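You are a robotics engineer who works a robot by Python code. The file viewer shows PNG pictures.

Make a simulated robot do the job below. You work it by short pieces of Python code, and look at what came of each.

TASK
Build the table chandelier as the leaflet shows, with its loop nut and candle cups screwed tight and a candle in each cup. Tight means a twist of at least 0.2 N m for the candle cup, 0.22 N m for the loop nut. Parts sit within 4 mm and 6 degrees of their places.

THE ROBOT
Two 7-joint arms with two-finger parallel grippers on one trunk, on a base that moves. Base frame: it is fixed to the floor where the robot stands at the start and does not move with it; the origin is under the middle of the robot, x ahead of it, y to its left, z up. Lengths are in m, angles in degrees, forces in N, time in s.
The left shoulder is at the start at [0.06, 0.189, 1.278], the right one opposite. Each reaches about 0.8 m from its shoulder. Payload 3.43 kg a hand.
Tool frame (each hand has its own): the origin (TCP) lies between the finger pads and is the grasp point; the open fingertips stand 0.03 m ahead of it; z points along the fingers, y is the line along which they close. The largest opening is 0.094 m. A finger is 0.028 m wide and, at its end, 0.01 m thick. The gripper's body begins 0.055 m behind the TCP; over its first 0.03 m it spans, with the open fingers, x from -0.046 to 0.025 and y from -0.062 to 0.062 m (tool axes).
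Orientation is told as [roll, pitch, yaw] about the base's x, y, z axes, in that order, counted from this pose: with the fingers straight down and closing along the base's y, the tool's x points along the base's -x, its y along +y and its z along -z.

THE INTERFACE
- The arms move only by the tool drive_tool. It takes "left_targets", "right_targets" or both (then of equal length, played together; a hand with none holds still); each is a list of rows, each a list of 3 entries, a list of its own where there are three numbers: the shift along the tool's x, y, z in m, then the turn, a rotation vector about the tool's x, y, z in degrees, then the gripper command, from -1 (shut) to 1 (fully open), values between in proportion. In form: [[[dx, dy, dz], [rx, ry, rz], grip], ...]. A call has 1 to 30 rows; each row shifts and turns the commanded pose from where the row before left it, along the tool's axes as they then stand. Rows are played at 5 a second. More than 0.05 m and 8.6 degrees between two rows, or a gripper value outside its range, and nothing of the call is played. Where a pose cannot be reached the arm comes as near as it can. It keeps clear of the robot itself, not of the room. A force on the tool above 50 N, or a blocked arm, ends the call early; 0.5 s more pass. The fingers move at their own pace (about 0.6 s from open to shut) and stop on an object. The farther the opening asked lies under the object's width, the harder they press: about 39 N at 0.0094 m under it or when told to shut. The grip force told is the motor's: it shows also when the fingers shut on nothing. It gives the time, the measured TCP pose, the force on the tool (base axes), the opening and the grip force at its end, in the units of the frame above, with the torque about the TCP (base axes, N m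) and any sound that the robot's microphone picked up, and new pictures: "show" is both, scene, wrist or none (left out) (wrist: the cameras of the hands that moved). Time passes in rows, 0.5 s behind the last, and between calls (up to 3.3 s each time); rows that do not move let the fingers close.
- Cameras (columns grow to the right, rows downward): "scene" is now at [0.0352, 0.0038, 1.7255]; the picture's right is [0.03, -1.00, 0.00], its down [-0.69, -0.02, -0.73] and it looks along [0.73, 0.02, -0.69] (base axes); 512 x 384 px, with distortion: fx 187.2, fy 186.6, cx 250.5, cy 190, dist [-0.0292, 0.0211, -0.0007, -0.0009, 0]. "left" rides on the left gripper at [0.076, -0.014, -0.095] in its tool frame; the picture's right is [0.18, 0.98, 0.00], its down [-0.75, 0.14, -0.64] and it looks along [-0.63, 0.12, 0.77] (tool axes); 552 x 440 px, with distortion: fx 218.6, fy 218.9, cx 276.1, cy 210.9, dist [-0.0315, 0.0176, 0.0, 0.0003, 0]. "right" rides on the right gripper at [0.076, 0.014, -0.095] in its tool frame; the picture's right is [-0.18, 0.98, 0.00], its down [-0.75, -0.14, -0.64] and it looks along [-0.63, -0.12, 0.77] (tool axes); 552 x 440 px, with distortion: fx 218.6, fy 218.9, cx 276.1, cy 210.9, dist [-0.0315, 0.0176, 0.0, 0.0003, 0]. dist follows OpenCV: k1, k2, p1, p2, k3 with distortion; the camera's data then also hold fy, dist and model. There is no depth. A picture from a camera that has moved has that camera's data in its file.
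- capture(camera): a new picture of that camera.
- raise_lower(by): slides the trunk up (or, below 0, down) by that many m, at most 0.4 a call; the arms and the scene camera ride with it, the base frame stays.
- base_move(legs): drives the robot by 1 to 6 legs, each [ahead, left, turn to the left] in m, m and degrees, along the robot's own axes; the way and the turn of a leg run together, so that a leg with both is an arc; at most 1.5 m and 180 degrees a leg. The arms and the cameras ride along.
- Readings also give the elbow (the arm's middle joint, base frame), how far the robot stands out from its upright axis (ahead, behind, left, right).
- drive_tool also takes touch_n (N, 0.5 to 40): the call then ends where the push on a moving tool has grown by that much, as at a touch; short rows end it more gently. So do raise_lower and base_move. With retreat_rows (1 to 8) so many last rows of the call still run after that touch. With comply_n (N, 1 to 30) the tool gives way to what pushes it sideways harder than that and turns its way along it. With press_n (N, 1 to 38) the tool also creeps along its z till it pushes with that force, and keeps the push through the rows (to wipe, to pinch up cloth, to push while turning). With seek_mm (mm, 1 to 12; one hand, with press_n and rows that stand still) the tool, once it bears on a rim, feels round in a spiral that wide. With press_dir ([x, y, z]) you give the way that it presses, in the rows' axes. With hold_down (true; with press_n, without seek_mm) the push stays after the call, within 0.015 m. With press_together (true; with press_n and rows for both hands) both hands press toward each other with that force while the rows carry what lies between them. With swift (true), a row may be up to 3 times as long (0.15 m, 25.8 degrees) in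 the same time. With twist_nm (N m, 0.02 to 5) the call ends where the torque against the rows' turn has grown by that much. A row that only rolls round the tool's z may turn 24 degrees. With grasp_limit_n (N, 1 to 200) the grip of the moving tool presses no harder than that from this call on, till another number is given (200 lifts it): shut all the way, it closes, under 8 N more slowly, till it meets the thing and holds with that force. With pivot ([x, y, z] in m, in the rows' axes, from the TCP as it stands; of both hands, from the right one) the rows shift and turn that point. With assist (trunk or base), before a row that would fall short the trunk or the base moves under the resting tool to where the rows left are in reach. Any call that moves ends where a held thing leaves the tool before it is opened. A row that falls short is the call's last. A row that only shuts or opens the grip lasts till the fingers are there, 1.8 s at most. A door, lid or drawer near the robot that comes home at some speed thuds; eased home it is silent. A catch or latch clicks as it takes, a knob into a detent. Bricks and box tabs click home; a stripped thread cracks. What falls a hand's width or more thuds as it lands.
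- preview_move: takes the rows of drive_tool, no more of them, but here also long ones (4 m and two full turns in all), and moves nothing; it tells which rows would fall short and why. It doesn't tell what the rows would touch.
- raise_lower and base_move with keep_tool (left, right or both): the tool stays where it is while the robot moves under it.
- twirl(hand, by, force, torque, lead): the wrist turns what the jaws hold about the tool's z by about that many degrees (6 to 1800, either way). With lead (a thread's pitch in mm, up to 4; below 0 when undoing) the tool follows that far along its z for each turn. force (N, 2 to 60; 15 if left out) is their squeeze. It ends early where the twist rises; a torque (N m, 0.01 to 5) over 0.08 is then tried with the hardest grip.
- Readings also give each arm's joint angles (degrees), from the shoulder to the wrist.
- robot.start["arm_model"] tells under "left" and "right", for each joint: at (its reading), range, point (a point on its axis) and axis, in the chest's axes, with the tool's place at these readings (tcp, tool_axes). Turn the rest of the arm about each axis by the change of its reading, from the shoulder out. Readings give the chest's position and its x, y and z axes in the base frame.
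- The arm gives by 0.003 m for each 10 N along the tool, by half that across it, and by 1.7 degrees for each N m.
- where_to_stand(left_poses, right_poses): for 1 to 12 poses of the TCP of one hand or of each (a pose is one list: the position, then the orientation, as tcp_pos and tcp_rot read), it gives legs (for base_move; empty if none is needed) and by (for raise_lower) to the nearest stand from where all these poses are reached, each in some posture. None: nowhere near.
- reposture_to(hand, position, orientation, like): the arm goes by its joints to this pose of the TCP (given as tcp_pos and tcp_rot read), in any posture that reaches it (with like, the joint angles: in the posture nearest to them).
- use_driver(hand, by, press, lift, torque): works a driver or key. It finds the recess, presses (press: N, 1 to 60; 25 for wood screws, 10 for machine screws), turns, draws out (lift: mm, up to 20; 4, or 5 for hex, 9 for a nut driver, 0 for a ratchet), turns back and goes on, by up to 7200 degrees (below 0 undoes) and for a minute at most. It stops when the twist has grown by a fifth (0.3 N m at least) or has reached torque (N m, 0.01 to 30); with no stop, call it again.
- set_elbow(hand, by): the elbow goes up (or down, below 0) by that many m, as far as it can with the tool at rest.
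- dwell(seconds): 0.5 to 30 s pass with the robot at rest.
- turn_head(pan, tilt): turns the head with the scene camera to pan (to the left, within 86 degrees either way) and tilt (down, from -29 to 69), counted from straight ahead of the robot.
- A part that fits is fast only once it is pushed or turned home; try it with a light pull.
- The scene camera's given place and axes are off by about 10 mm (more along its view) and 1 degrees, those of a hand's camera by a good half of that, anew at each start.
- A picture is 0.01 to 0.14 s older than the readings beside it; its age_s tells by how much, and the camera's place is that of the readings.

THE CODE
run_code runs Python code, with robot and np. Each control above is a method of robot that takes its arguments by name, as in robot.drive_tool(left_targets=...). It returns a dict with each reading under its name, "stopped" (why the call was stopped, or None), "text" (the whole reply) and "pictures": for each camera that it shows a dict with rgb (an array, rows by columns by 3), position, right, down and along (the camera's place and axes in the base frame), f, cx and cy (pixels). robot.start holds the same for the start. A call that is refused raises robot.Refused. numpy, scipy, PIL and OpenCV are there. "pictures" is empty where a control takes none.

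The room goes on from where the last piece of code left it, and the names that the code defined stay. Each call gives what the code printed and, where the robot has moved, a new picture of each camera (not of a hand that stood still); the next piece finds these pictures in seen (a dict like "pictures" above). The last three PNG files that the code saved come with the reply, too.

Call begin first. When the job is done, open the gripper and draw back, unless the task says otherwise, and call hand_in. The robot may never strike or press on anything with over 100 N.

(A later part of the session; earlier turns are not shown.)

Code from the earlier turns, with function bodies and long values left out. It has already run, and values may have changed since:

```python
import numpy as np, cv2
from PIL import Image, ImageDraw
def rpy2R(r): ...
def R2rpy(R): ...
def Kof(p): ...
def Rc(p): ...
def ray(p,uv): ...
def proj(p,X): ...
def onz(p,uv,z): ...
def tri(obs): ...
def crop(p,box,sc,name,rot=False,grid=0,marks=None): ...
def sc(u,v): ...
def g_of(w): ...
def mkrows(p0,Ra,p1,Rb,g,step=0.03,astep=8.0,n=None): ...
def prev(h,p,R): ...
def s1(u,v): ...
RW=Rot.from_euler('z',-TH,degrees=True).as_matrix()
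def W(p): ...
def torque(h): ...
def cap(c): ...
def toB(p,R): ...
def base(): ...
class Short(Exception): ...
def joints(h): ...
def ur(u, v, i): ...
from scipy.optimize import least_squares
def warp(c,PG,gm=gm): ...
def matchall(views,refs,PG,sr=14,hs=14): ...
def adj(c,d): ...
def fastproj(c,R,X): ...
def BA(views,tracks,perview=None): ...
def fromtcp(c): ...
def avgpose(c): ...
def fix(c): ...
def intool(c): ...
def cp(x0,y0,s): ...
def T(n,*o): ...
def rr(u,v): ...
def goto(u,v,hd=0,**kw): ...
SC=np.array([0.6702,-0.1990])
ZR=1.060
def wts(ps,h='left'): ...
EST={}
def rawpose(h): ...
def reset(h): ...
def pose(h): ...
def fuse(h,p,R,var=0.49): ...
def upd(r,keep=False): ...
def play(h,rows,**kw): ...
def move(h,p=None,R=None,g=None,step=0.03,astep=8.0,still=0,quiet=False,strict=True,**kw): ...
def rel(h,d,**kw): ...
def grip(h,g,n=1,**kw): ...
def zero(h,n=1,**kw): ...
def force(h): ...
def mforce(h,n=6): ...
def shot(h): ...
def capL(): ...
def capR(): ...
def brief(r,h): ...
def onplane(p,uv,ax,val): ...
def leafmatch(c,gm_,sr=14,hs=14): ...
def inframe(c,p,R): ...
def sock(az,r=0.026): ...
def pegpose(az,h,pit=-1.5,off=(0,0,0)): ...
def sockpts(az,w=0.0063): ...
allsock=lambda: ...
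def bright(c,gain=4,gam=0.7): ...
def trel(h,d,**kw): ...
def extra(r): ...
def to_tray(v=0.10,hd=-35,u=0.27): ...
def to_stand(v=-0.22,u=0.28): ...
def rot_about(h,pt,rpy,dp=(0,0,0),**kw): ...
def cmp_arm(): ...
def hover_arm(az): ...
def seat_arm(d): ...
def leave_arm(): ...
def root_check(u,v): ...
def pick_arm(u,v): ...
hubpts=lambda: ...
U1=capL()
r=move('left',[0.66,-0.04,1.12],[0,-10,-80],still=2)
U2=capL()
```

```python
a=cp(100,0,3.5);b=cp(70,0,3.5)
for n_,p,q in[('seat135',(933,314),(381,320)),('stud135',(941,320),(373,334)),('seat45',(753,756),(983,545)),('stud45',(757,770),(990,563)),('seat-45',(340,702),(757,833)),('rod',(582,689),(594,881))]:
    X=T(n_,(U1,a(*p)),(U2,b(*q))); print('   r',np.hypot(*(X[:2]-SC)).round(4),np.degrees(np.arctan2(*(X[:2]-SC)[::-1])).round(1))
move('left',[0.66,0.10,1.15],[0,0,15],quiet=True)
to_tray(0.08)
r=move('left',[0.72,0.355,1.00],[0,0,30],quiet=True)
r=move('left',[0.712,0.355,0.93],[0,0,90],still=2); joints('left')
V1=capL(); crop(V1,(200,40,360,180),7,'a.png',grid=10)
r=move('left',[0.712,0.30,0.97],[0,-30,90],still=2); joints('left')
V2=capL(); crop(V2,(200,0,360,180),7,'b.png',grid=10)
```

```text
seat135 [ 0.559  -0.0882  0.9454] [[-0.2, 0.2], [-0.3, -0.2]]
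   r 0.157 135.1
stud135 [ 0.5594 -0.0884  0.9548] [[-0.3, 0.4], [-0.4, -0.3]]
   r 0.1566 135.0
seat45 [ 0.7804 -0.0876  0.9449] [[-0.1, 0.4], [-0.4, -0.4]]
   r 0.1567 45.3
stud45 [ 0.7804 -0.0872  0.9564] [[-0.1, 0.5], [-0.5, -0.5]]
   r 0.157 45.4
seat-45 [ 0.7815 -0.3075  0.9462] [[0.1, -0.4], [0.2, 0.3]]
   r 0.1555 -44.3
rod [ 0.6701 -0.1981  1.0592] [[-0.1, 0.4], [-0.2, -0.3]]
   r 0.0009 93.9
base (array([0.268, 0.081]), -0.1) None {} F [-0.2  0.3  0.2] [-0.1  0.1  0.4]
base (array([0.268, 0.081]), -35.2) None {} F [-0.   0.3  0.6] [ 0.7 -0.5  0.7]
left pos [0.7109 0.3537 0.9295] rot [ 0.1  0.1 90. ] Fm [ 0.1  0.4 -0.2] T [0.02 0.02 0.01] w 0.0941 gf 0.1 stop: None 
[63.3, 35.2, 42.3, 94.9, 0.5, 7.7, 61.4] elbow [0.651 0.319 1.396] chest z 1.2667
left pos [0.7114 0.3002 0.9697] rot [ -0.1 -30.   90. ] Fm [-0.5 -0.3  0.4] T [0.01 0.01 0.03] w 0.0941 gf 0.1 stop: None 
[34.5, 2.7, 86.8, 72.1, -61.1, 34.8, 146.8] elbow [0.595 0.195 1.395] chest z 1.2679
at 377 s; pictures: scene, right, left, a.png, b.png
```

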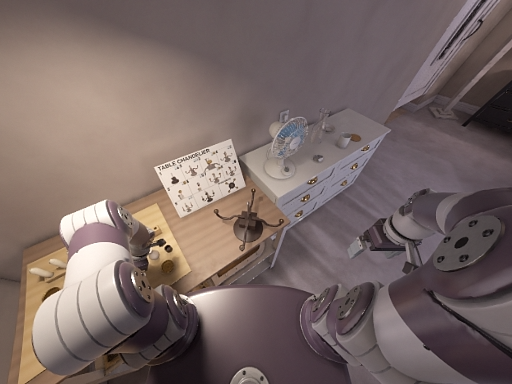

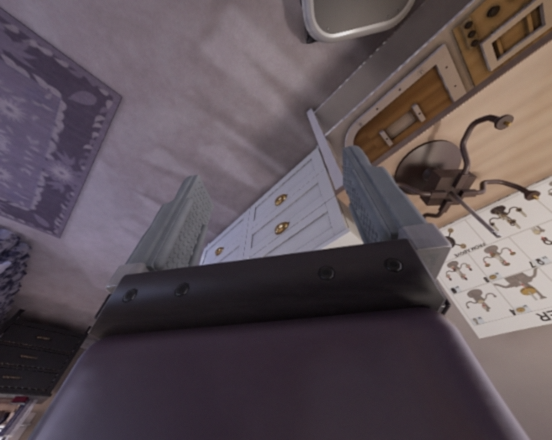

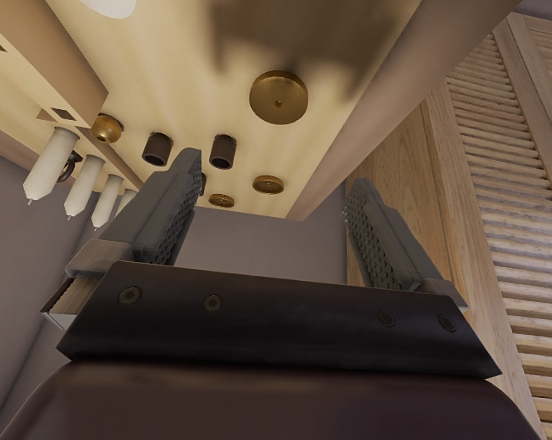

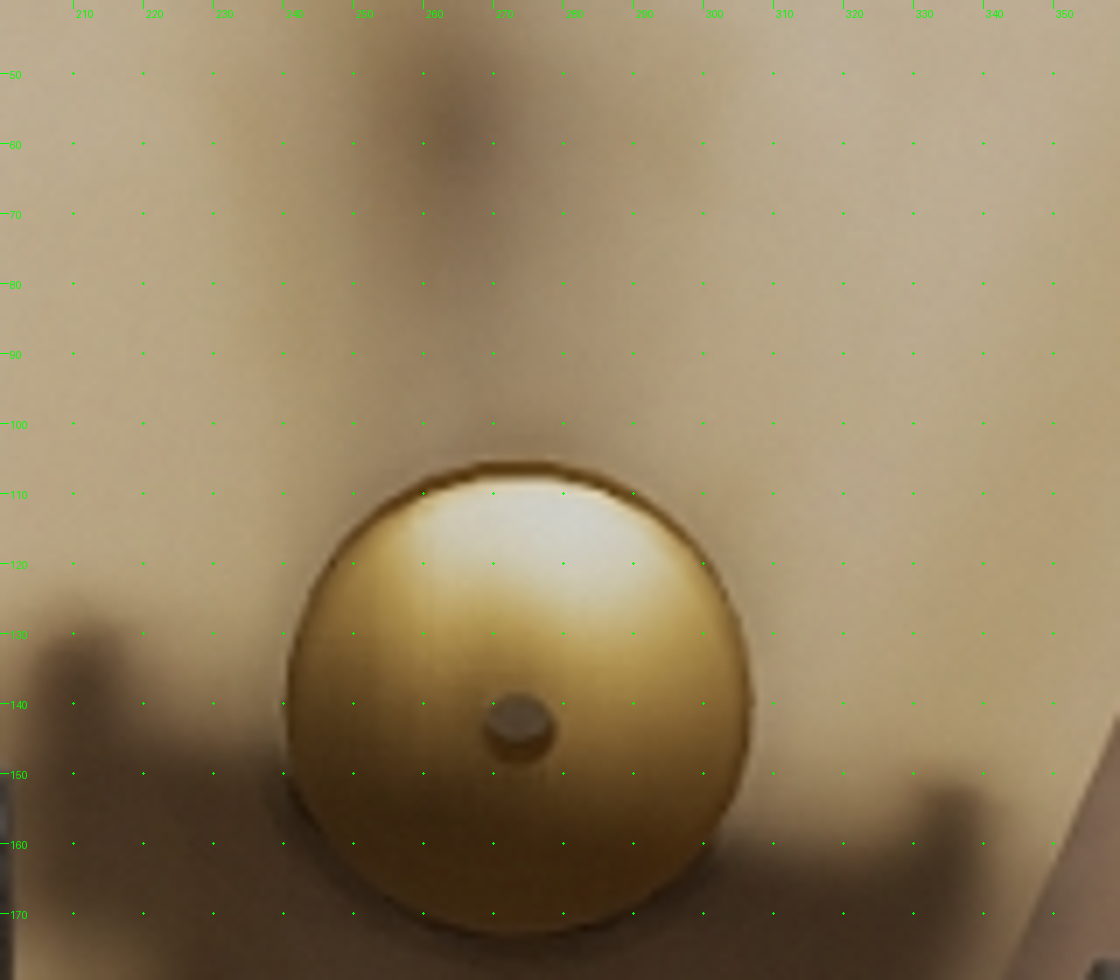

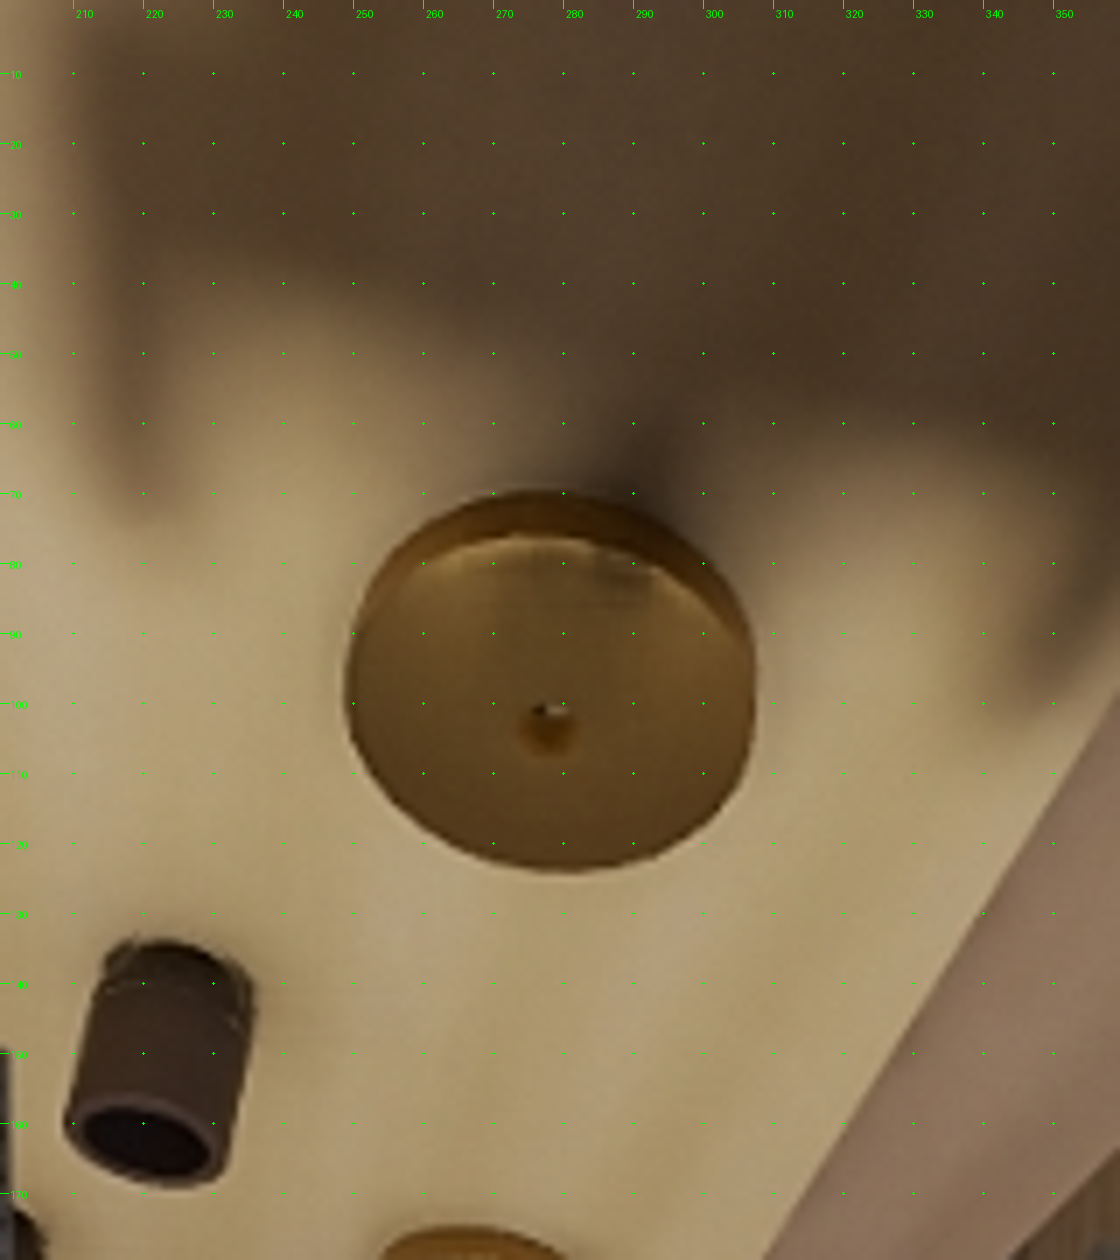

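```python
def fitcirc(obs,x0,fixz=False,fixr=False,name=''):
    def f(x):
        z=x0[2] if fixz else x[2]; r=x0[3] if fixr else x[3]
        return np.array([np.hypot(*(onz(c,uv,z)[:2]-x[:2]))-r for c,pts in obs for uv in pts]+[(x[2]-x0[2])*1e-3,(x[3]-x0[3])*1e-3])
    s=least_squares(f,np.array(x0,float),x_scale=0.001); print(name,s.x.round(4),'rms mm',(np.sqrt(np.mean(s.fun**2))*1000).round(2)); return s.x
def circ(x,y,z,r,n=24,R=None):
    t=np.linspace(0,2*np.pi,n,endpoint=False); P=np.c_[r*np.cos(t),r*np.sin(t),0*t]
    if R is not None: P=P@R.T
    return P+np.array([x,y,z])
a=cp(200,40,7);b=cp(200,0,7)
top=fitcirc([(V1,[a(*k) for k in[(287,712),(752,705),(520,934),(520,477)]]),(V2,[b(*k) for k in[(535,535),(560,873),(343,690),(757,690)]])],[0.712,0.355,0.836,0.032],name='rim top')
hole=fitcirc([(V1,[a(*k) for k in[(482,728),(557,728),(519,692),(519,765)]]),(V2,[b(*k) for k in[(517,728),(579,730),(548,702),(548,757)]])],[0.712,0.355,0.836,0.004],name='hole')
for z in(0.826,0.828,0.830): print(z,np.hypot(*(onz(V2,b(540,490),z)[:2]-top[:2])),np.hypot(*(onz(V1,a(520,461),z)[:2]-top[:2])))
```

```text
rim top [0.7134 0.3542 0.8363 0.0289] rms mm 0.2
hole [0.7136 0.3538 0.8378 0.0046] rms mm 0.15
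0.826 0.027119071870840023 0.028169253753718083
0.828 0.02857370262261199 0.02867003446175872
0.83 0.03003143882259386 0.0291708170966493
at 377 s; pictures: none, as the robot has not moved
```

```python
RT=rpy2R([0,30,90]); GC=np.array([-0.0099,0,0.0289]); CV=np.array([0.7135,0.3541,0.8326])
r=move('left',[0.712,0.34,0.98],[0,0,90],g=g_of(0.074),quiet=True)
prev('left',CV-RT@GC+[0,0,0.05],RT)
r=move('left',CV-RT@GC+[0,0,0.05],RT,still=1); joints('left'); capL()
r=move('left',CV-RT@GC+[0,0,0.012],RT,step=0.01,still=2); c=capL()
crop(c,(190,110,370,270),6,'a.png',grid=10,marks=proj(c,circ(*top)))
```

```text
every row is in reach
left pos [0.7117 0.3593 0.9119] rot [ 0.2 30.2 90. ] F [-0.  -1.1  0.7] T [ 0.02  0.01 -0.01] w 0.074 gf 0.0 stop: None 
[77.5, 52.3, 33.4, 79.9, 34.1, 41.3, 16.4] elbow [0.636 0.394 1.344] chest z 1.2677
left pos [0.7139 0.3601 0.874 ] rot [ 0. 30. 90.] Fm [ 0.1  0.  -0.8] T [ 0.03 -0.02 -0.04] w 0.074 gf 0.1 stop: None
at 381 s; pictures: scene, left, a.png
```

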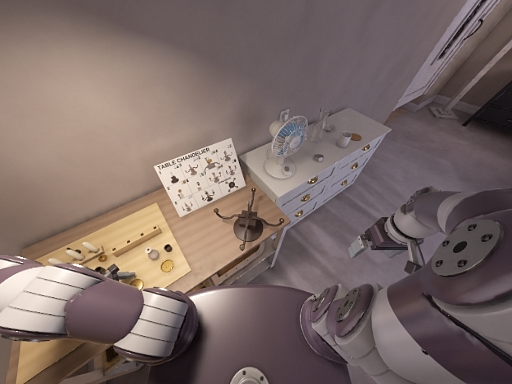

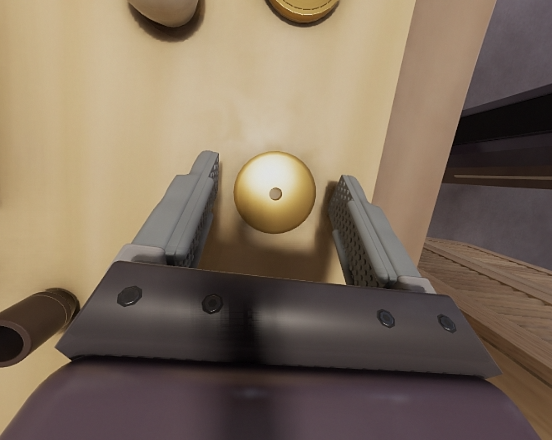

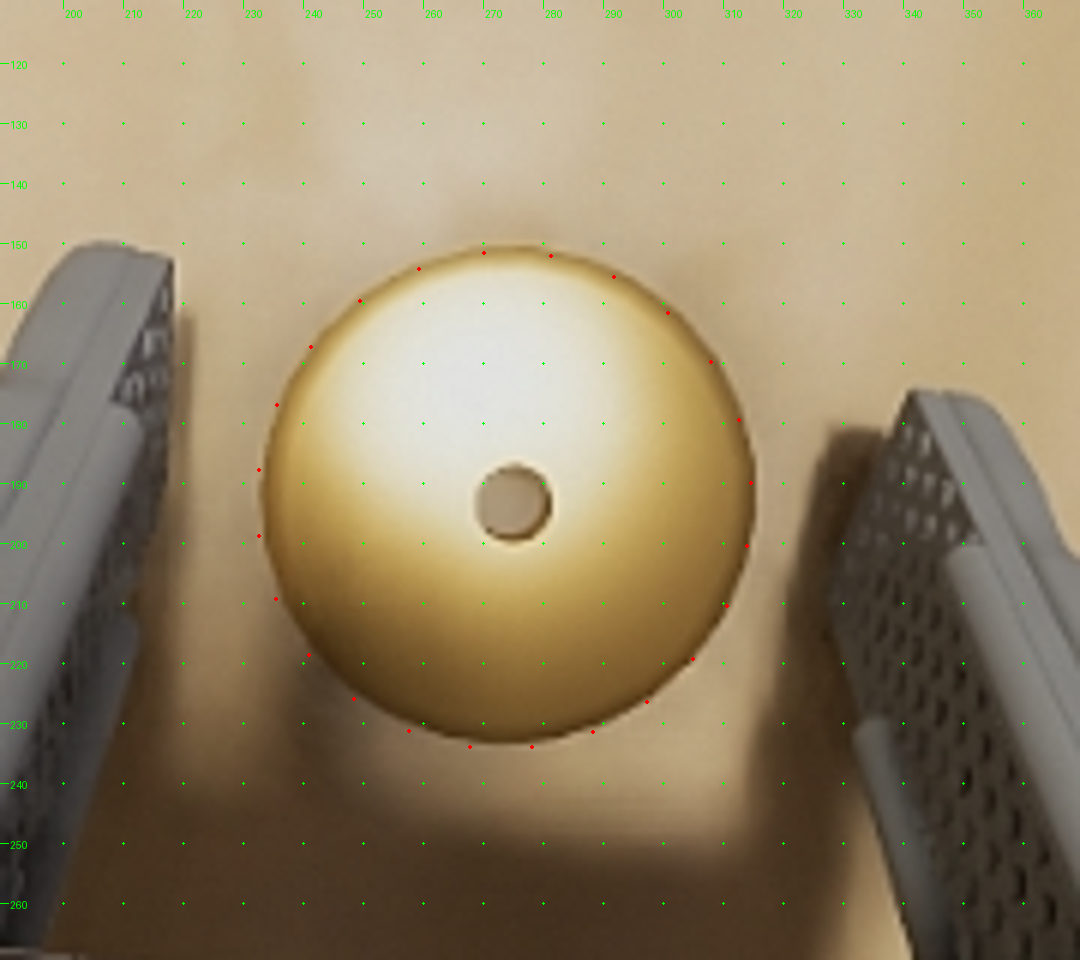

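```python
p0=CV-RT@GC+np.array([-0.0005,-0.0006,0])
r=move('left',p0+[0,0,-0.004],RT,step=0.002,touch_n=2.5,still=1)
print('nominal z',p0[2])
r=rel('left',[0,0,0.0008],still=2)
r=grip('left',-1,grasp_limit_n=25); r=zero('left',3); brief(r,'left'); c1=capL()
r=rel('left',[0,0,0.02],step=0.005,touch_n=6,still=5); c2=capL()
Image.fromarray(np.hstack([np.array(crop(k,(210,140,340,270),5,None,grid=10)) for k in(c1,c2)])).save('a.png')
```

```text
left pos [0.7143 0.3608 0.8609] rot [ 0. 30. 90.] F [-0.6 -0.6  0.4] T [-0.02 -0.02 -0.01] w 0.074 gf 0.0 stop: stopped in row 9 (left hand): the force on the tool changed by as much as was asked; the commanded pose now lies on the row's line, as far along as the tool got 
nominal z 0.8625781341693702
left pos [0.7146 0.3617 0.862 ] rot [ 0. 30. 90.] Fm [ 0.2  0.  -0.4] T [ 0.    0.   -0.03] w 0.074 gf 0.2 stop: None 
left pos [0.7148 0.3619 0.8621] rot [ 0.1 30.  90. ] Fm [0.1 0.2 0.2] T [ 0.03  0.   -0.03] w 0.0574 gf 22.8 stop: None 
left pos [0.7148 0.3619 0.8621] rot [ 0.1 30.  90. ] Fm [ 0.  -0.2  0.1] T [ 0.01 -0.03 -0.01] w 0.0573 gf 22.4 stop: None 
left pos [0.7143 0.3619 0.8826] rot [ 0.1 30.1 90. ] Fm [-0.  -0.1 -0.5] T [0. 0. 0.] w 0.0573 gf 22.0 stop: None
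at 388 s; pictures: scene, left, a.png
```

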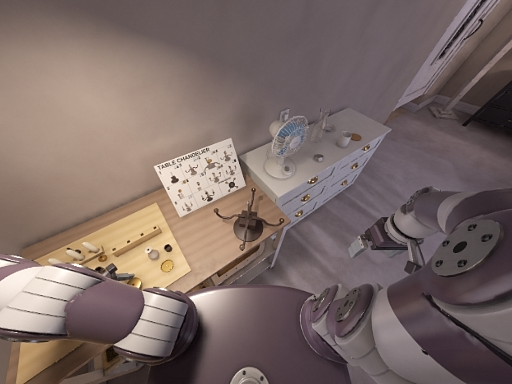

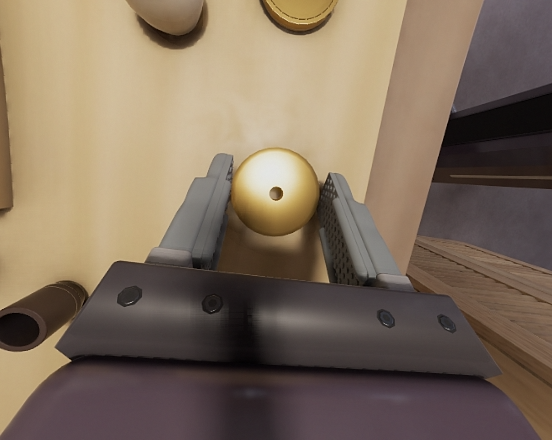

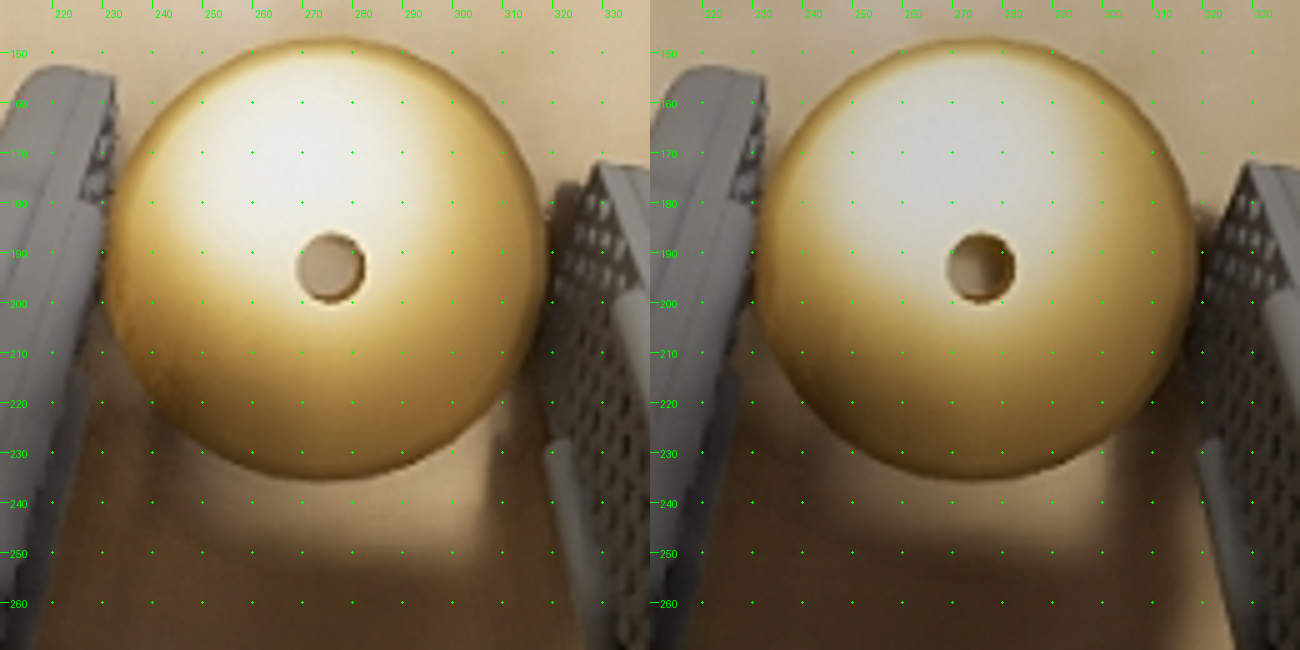

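```python
a=cp(210,140,5)
Xh=onz(c1,a(331,268),0.838); p,R=c1['tcp']; HT=R.T@(Xh-p); RG=R.copy(); HB=R.T@(Xh-[0,0,0.0098]-p); print(Xh,HT,HB,R2rpy(R))
r=move('left',[0.714,0.34,1.00],RT,step=0.025,quiet=True)
r=move('left',[0.74,0.16,1.15],[0,30,60],quiet=True)
to_stand()
SC=np.array([0.6703,-0.1986])
def overrod(h,pt,R): return np.array([*SC,ZR+h])-R@pt,R
prev('left',*overrod(0.04,HB,RG))
r=move('left',*overrod(0.04,HB,RG),still=1); joints('left'); capL()
r=move('left',*overrod(0.006,HB,RG),step=0.01,touch_n=3,still=2); c=capL()
crop(c,(250,168,302,220),16,'a.png',grid=5,marks=np.vstack([proj(c,circ(*SC,ZR,0.004,12)),[a(331,268)]]))
```

```text
[0.7146 0.3535 0.838 ] [-0.005  -0.0005  0.0252] [-0.0099 -0.0005  0.0337] [ 0.0945 30.0732 90.0166]
left pos [0.7366 0.1785 1.1312] rot [ 0.1 29.7 63.4] F [-0.  -0.4 -0.7] T [-0.   -0.01 -0.01] w 0.0573 gf 22.0 stop: None {'left hand out of reach, approached as far as the arm can': 'row 8 (row 8: joint 6 at its end (1 is at the shoulder); short by 0.027 m and 3.0 degrees)'}
Traceback (most recent call last):
  File "code63", line 5, in <module>
    r=move('left',[0.74,0.16,1.15],[0,30,60],quiet=True)
Short: None
at 392 s; pictures: scene, left
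```

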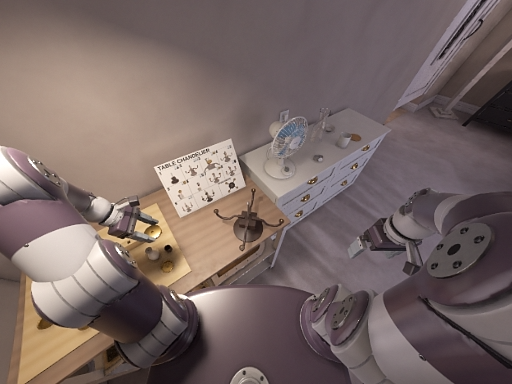

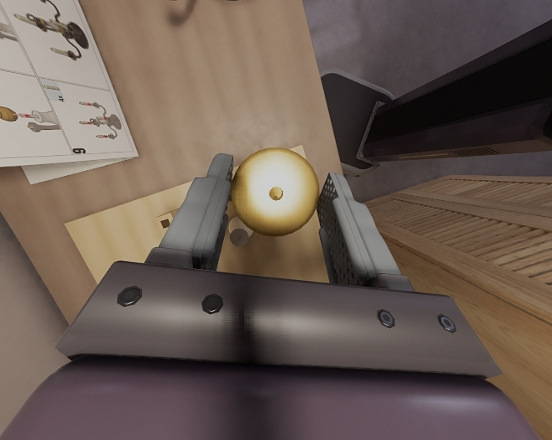

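```python
r=upd(robot.raise_lower(by=0.05)); brief(r,'left')
r=move('left',[0.68,0.10,1.16],[0,30,80],quiet=True); joints('left')
to_stand()
SC=np.array([0.6703,-0.1986])
def overrod(h,pt,R): return np.array([*SC,ZR+h])-R@pt,R
prev('left',*overrod(0.04,HB,RG))
```

```text
left pos [0.7359 0.178  1.1808] rot [ 0.1 29.7 63.4] F [-0.3  0.7 -1.2] T [0.05 0.03 0.  ] w 0.0573 gf 22.3 stop: None 
[35.1, 15.5, 16.1, 130.2, 54.5, 37.3, 30.1] elbow [0.579 0.202 1.586] chest z 1.3147
base (array([0.266, 0.07 ]), -0.3) None {} F [-1.4 -1.1 -0.9] [0.3 0.5 0. ]
base (array([ 0.285, -0.224]), -0.1) None {} F [-1.   0.4 -1.2] [-0.   0.2  0.3]
every row is in reach
at 399 s; pictures: scene, right, left
```

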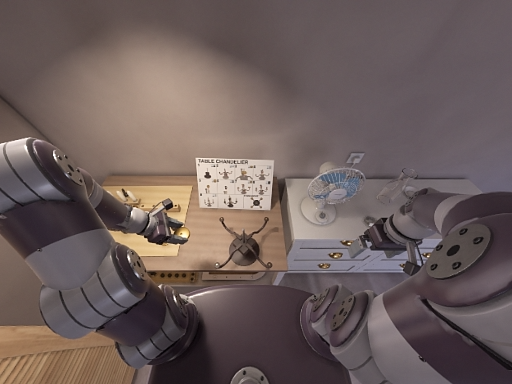

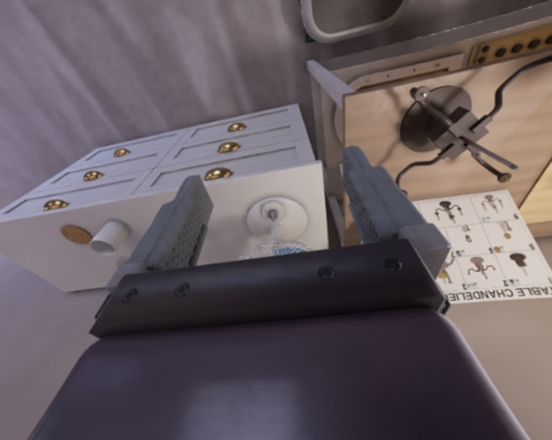

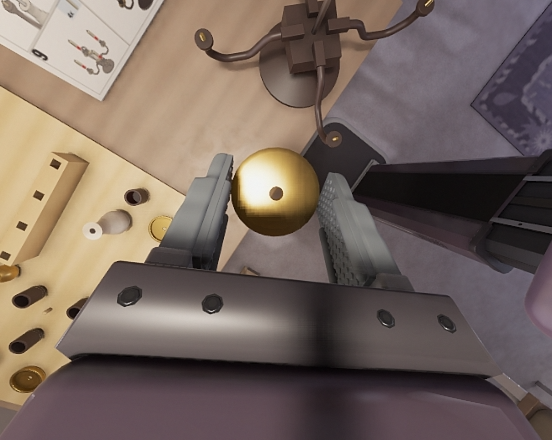

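```python
r=move('left',*overrod(0.04,HB,RG),still=1); joints('left'); capL()
r=move('left',*overrod(0.006,HB,RG),step=0.01,touch_n=3,still=2); c=capL()
crop(c,(250,168,302,220),16,'a.png',grid=5,marks=np.vstack([proj(c,circ(*SC,ZR,0.004,12)),[a(331,268)]]))
```

```text
left pos [ 0.6714 -0.1909  1.1348] rot [ 0.3 30.  90.3] F [ 0.8  0.1 -0.4] T [ 0.05  0.02 -0.01] w 0.0573 gf 22.1 stop: None 
[-9.4, 26.3, 15.9, 116.5, 64.2, 33.2, 41.3] elbow [ 0.541 -0.066  1.553] chest z 1.3156
left pos [ 0.6695 -0.1902  1.0999] rot [ 0.  30.  89.9] Fm [-0.  -0.2 -1.2] T [0.02 0.01 0.01] w 0.0573 gf 22.6 stop: None
at 404 s; pictures: scene, left, a.png
```

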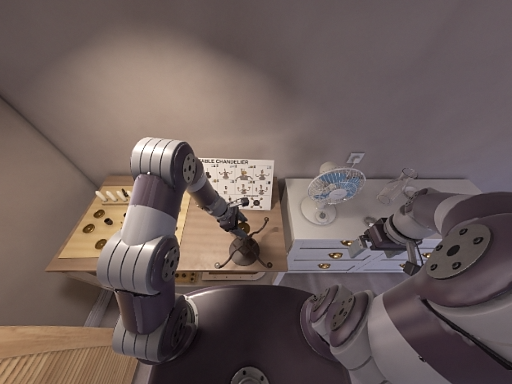

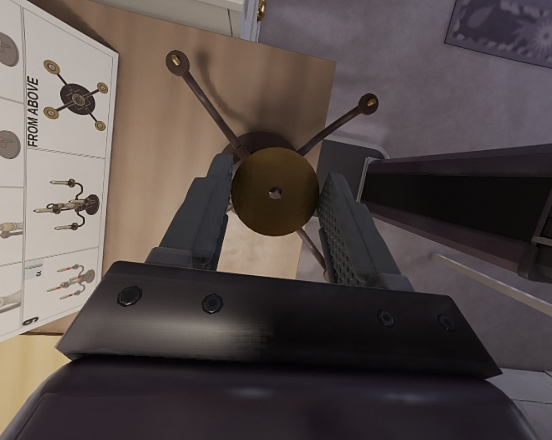

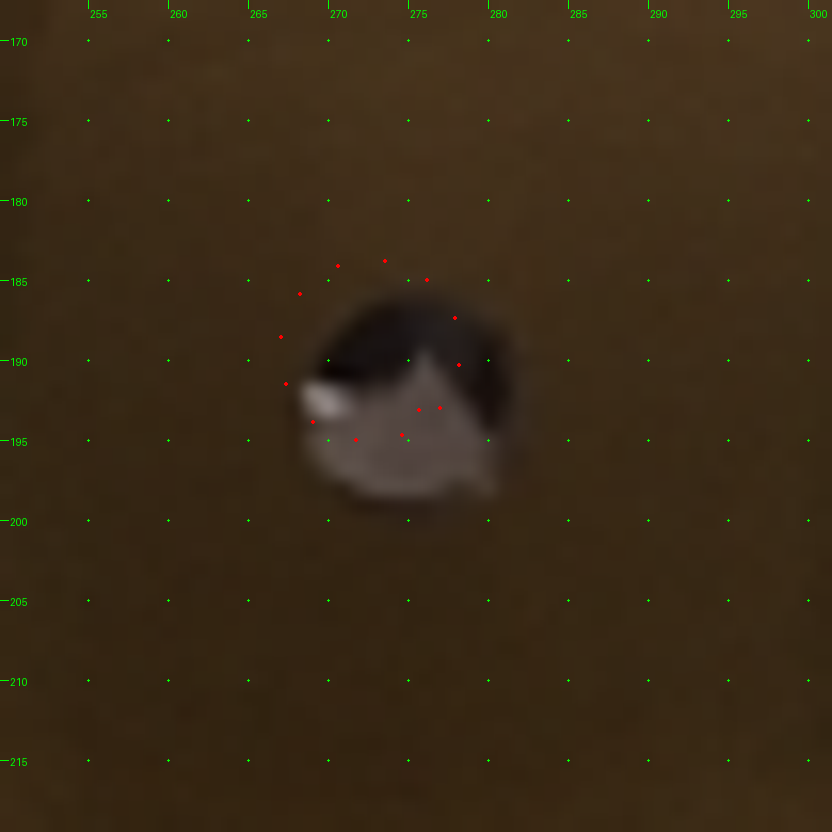

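```python
print(overrod(0.006,HB,RG)[0], proj(c,pose('left')[0]+pose('left')[1]@HB))
r=rel('left',[0,0.038,0],step=0.01,still=2); c=capL()
u0=proj(c,[*SC,ZR]); print(u0)
crop(bright(c,2),(int(u0[0])-25,int(u0[1])-25,int(u0[0])+25,int(u0[1])+25),16,'a.png',grid=5,marks=proj(c,circ(*SC,ZR-0.001,0.004,12)))
```

```text
[ 0.6698 -0.1903  1.1001] [274.1768 191.6543]
left pos [ 0.6688 -0.1509  1.0997] rot [-0.1 30.  89.8] Fm [ 0.3  0.  -0.7] T [ 0.05  0.02 -0.03] w 0.0573 gf 21.8 stop: None 
[280.6114 132.6614]
at 405 s; pictures: scene, left, a.png
```

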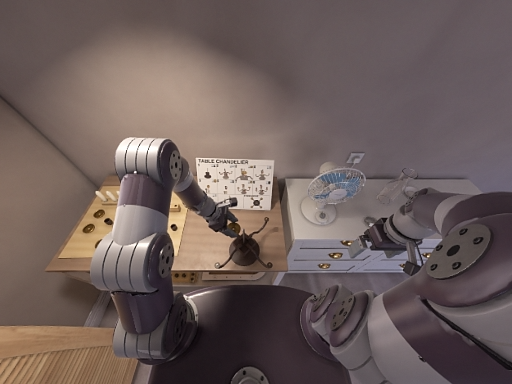

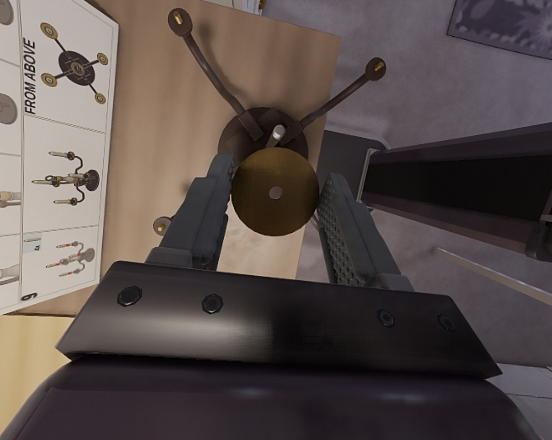

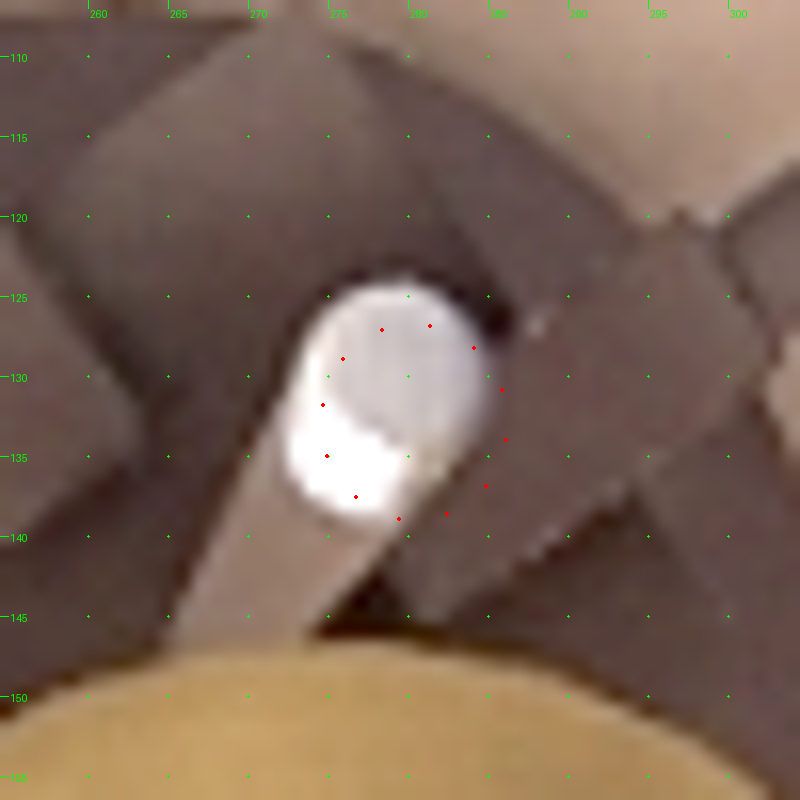

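```python
Xr=onz(c,(279.7,129.6),ZR); print(Xr, rawpose('left')[0],pose('left')[0])
def put(h,X,pt,R,**kw): return move(h,np.array(X)-R@np.array(pt),R,**kw)
def lock(h): pose(h); EST[h][2]=0.0   # trust the present estimate: work relative to what was just seen
lock('left')
r=put('left',Xr+[0,0,0.004],HB,RG,step=0.01,still=3); c=capL()
crop(bright(c,3),(255,173,295,213),16,'a.png',grid=5,marks=np.vstack([proj(c,circ(*Xr,0.0033,12))]))
```

```text
[ 0.6712 -0.2004  1.06  ] [ 0.6677 -0.1494  1.0991] [ 0.6682 -0.1506  1.0994]
left pos [ 0.6707 -0.1921  1.098 ] rot [ 0.1 30.1 90. ] Fm [-0.1  0.  -0.4] T [ 0.01 -0.01  0.01] w 0.0573 gf 22.4 stop: None
at 407 s; pictures: scene, left, a.png
```

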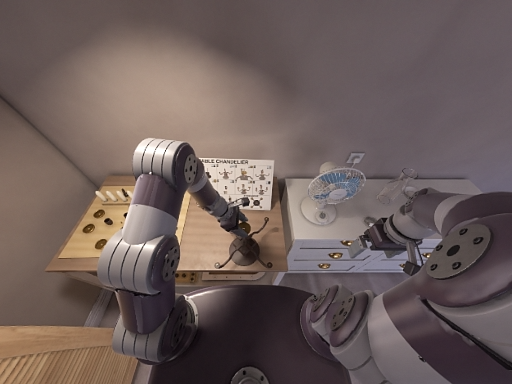

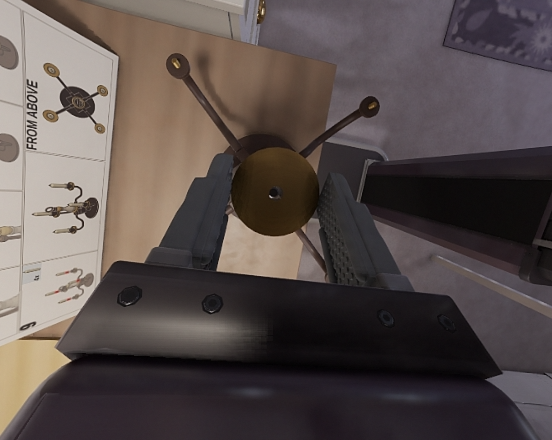

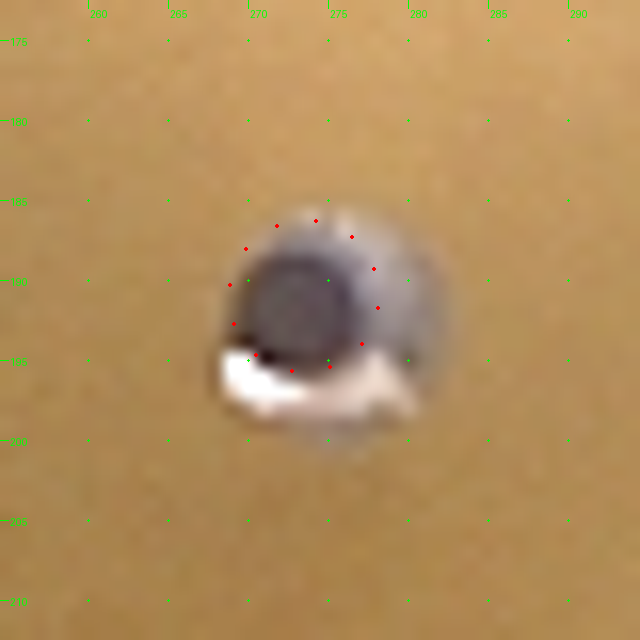

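```python
def lower(h,total,stage=0.015,touch=3,step=0.003,k=0.00012):
    z0=pose(h)[0][2]; done=0; F=np.zeros(3)
    while done<total-1e-6:
        d=min(stage,total-done); cx=np.where(abs(F[:2])>0.6,F[:2]*k,0)
        r=rel(h,[cx[0],cx[1],-d],step=step,touch_n=touch,still=3); done+=d
        if r['stopped']: return r
        F=RW@np.array(r[h+'_mean force'])
    return r
r=rel('left',[0,0.0004,0],still=1,quiet=True)
r=lower('left',0.06)
c=capL()
```

```text
left pos [ 0.6713 -0.1909  1.0834] rot [-0.1 30.3 89.8] Fm [ 0.2  0.2 -0.4] T [-0.02 -0.01  0.  ] w 0.0573 gf 22.6 stop: stopped in row 7 (left hand): the force on the tool changed by as much as was asked; the commanded pose now lies on the row's line, as far along as the tool got
at 410 s; pictures: scene, left
```

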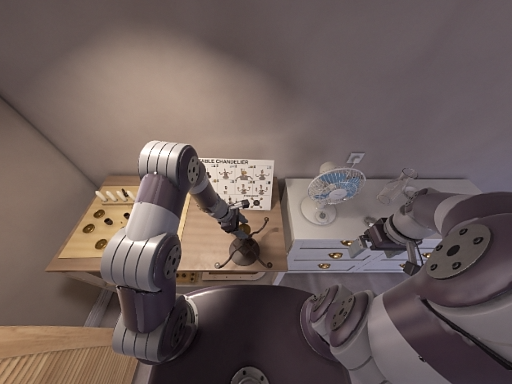

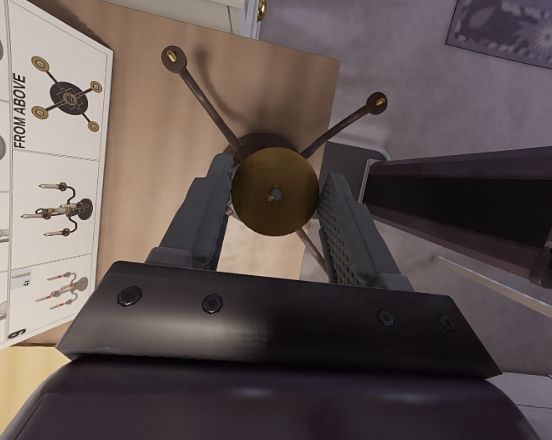

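```python
p,R=pose('left')
crop(bright(c,3),(255,173,295,213),16,'a.png',grid=5,marks=np.vstack([proj(c,circ(*(p+R@HT),0.0046,12))]))
print(proj(c,p+R@HT),(p+R@HT))
```

```text
[275.7 193.1] [ 0.6709 -0.1995  1.0589]
at 410 s; pictures: a.png
```

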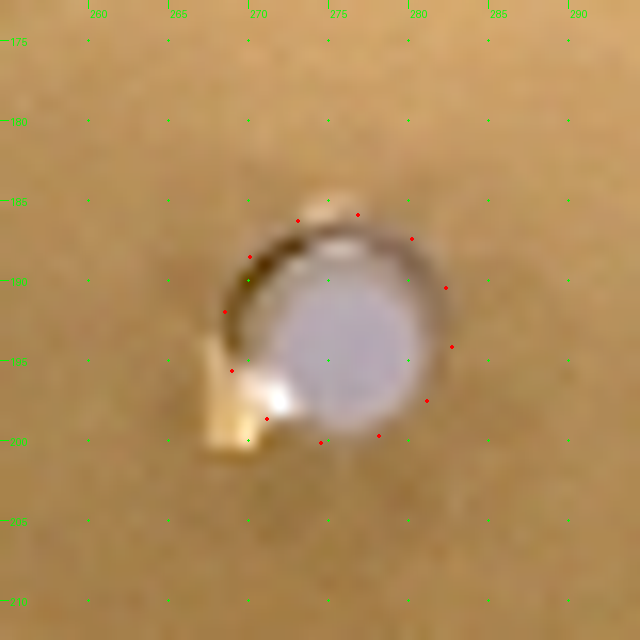

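```python
r=rel('left',[-0.0002,0.0007,0.0005],still=2,quiet=True)
r=lower('left',0.06)
c=capL(); crop(bright(c,3),(235,153,315,233),9,'a.png',grid=10)
```

```text
left pos [ 0.6703 -0.1907  1.0689] rot [-0.1 30.3 89.8] Fm [-0.1 -0.6 -0.5] T [0.02 0.01 0.01] w 0.0573 gf 22.1 stop: None 
left pos [ 0.6703 -0.1906  1.0539] rot [-0.1 30.3 89.8] Fm [ 0.2  0.1 -0.6] T [-0.01 -0.01  0.04] w 0.0573 gf 22.3 stop: None 
left pos [ 0.6706 -0.1905  1.0387] rot [-0.1 30.4 89.8] Fm [-0.3  0.4 -0.8] T [-0.02  0.01  0.01] w 0.0573 gf 22.3 stop: None 
left pos [ 0.6705 -0.1905  1.0235] rot [-0.1 30.4 89.8] Fm [ 0.2 -0.  -0.6] T [0.   0.01 0.01] w 0.0573 gf 22.1 stop: None
at 417 s; pictures: scene, left, a.png
```

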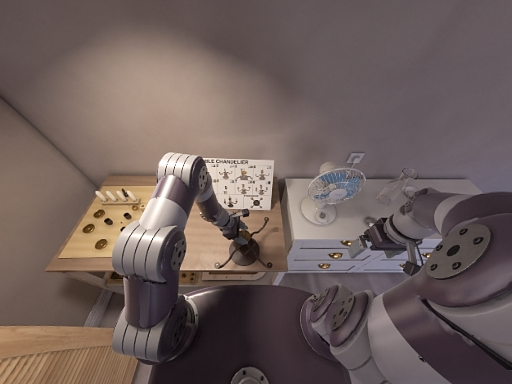

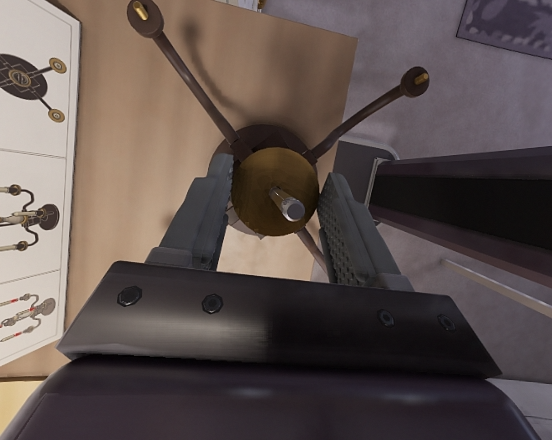

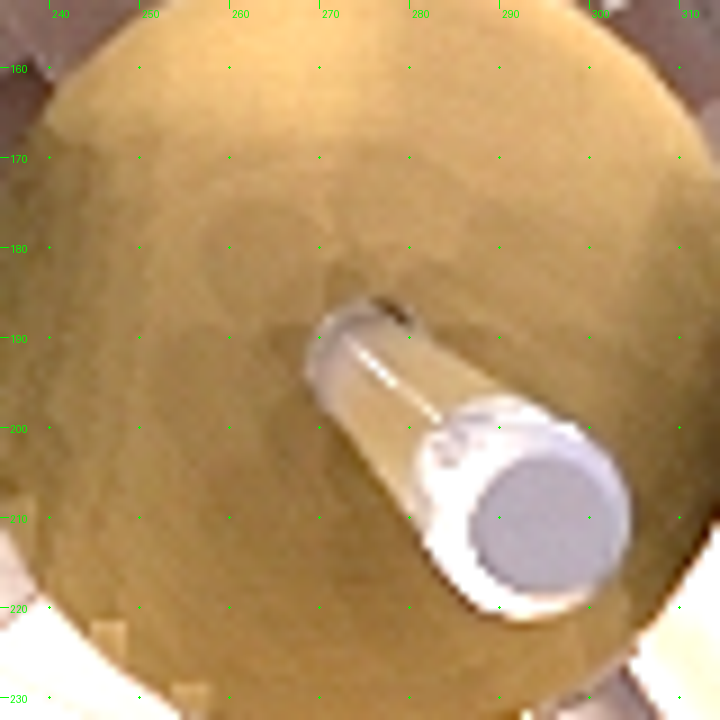

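```python
r=lower('left',0.058)
p,R=pose('left'); print('cover bottom',p+R@HB)
c=capL()
```

```text
left pos [ 0.6707 -0.1904  1.0084] rot [-0.1 30.4 89.8] Fm [ 0.1  0.1 -0.8] T [-0.01 -0.01 -0.03] w 0.0573 gf 22.3 stop: None 
left pos [ 0.6707 -0.1903  0.9933] rot [-0.1 30.4 89.8] Fm [ 0.1 -0.3 -0.7] T [ 0.01 -0.01 -0.02] w 0.0573 gf 22.3 stop: None 
left pos [ 0.6708 -0.1902  0.9784] rot [-0.1 30.4 89.8] Fm [-0.5 -0.2 -0.8] T [-0.   -0.01 -0.01] w 0.0573 gf 22.3 stop: None 
left pos [ 0.6708 -0.1911  0.9716] rot [-0.  30.3 89.9] F [ 0.4  1.8 -0.2] T [0.   0.   0.01] w 0.0573 gf 22.1 stop: stopped in row 4 (left hand): the force on the tool changed by as much as was asked; the commanded pose now lies on the row's line, as far along as the tool got 
cover bottom [ 0.6713 -0.1995  0.9375]
at 425 s; pictures: scene, left
```

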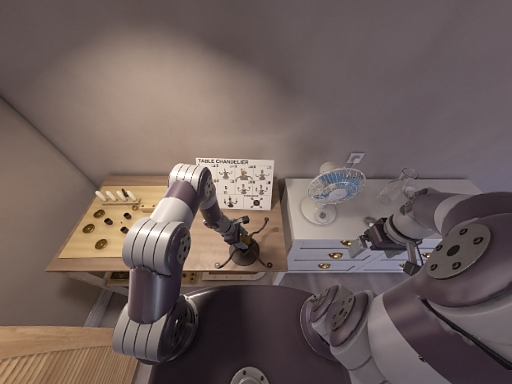

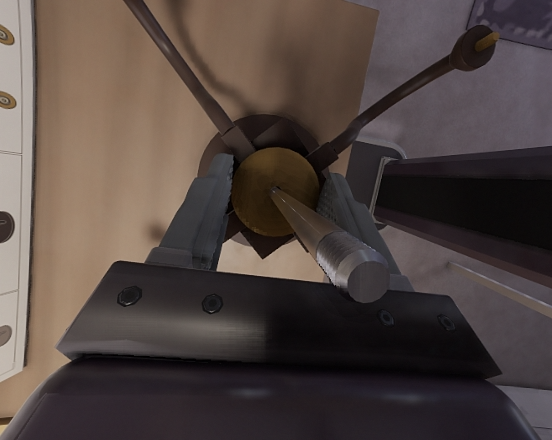

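```python
r=grip('left',g_of(0.072))
r=rel('left',[0,0,0.04],step=0.01,touch_n=4,quiet=True); assert not r['stopped']
r=rel('left',[0,0,0.12],step=0.025,quiet=True)
r=move('left',[0.64,-0.17,1.15],[0,0,0],g=1,still=2); c=capL(); crop(bright(c,1.5),(180,60,340,220),6,'b.png',grid=10,marks=proj(c,[[*SC,ZR]]))
move('left',[0.66,0.10,1.15],[0,0,15],quiet=True)
to_tray(0.08)
r=move('left',[0.74,0.25,1.03],[0,-15,0],still=2); V1=capL()
r=move('left',[0.80,0.33,1.00],[0,-10,-80],still=2); V2=capL()
Image.fromarray(np.hstack([np.array(crop(k,(220,60,330,200),7,None,grid=10)) for k in(V1,V2)])).save('a.png')
```

```text
left pos [ 0.671  -0.1912  0.9722] rot [ 0.  30.3 89.9] Fm [ 0.1  0.1 -0.2] T [-0.03  0.01  0.  ] w 0.0721 gf 0.1 stop: None 
left pos [ 0.6397 -0.1694  1.1502] rot [-0.1 -0.2 -0. ] Fm [-0.4  0.1  0.1] T [ 0.01 -0.02  0.02] w 0.0939 gf 0.0 stop: None 
base (array([0.262, 0.08 ]), 0.3) None {} F [-0.5 -0.2  0.6] [ 0.1 -1.5  0.4]
base (array([0.267, 0.08 ]), -34.7) None {} F [-0.2 -0.2 -0.1] [-0.7  0.2 -0.6]
left pos [0.7395 0.249  1.0283] rot [ -0.1 -15.    0.1] Fm [ 0.2  0.2 -0.3] T [0.01 0.01 0.  ] w 0.0939 gf 0.1 stop: None 
left pos [0.8011 0.3301 0.9996] rot [  0.1  -9.9 -80. ] Fm [ 0.1  0.1 -0.2] T [-0.01  0.02 -0.05] w 0.0939 gf 0.0 stop: None
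at 445 s; pictures: scene, right, left, b.png, a.png
```

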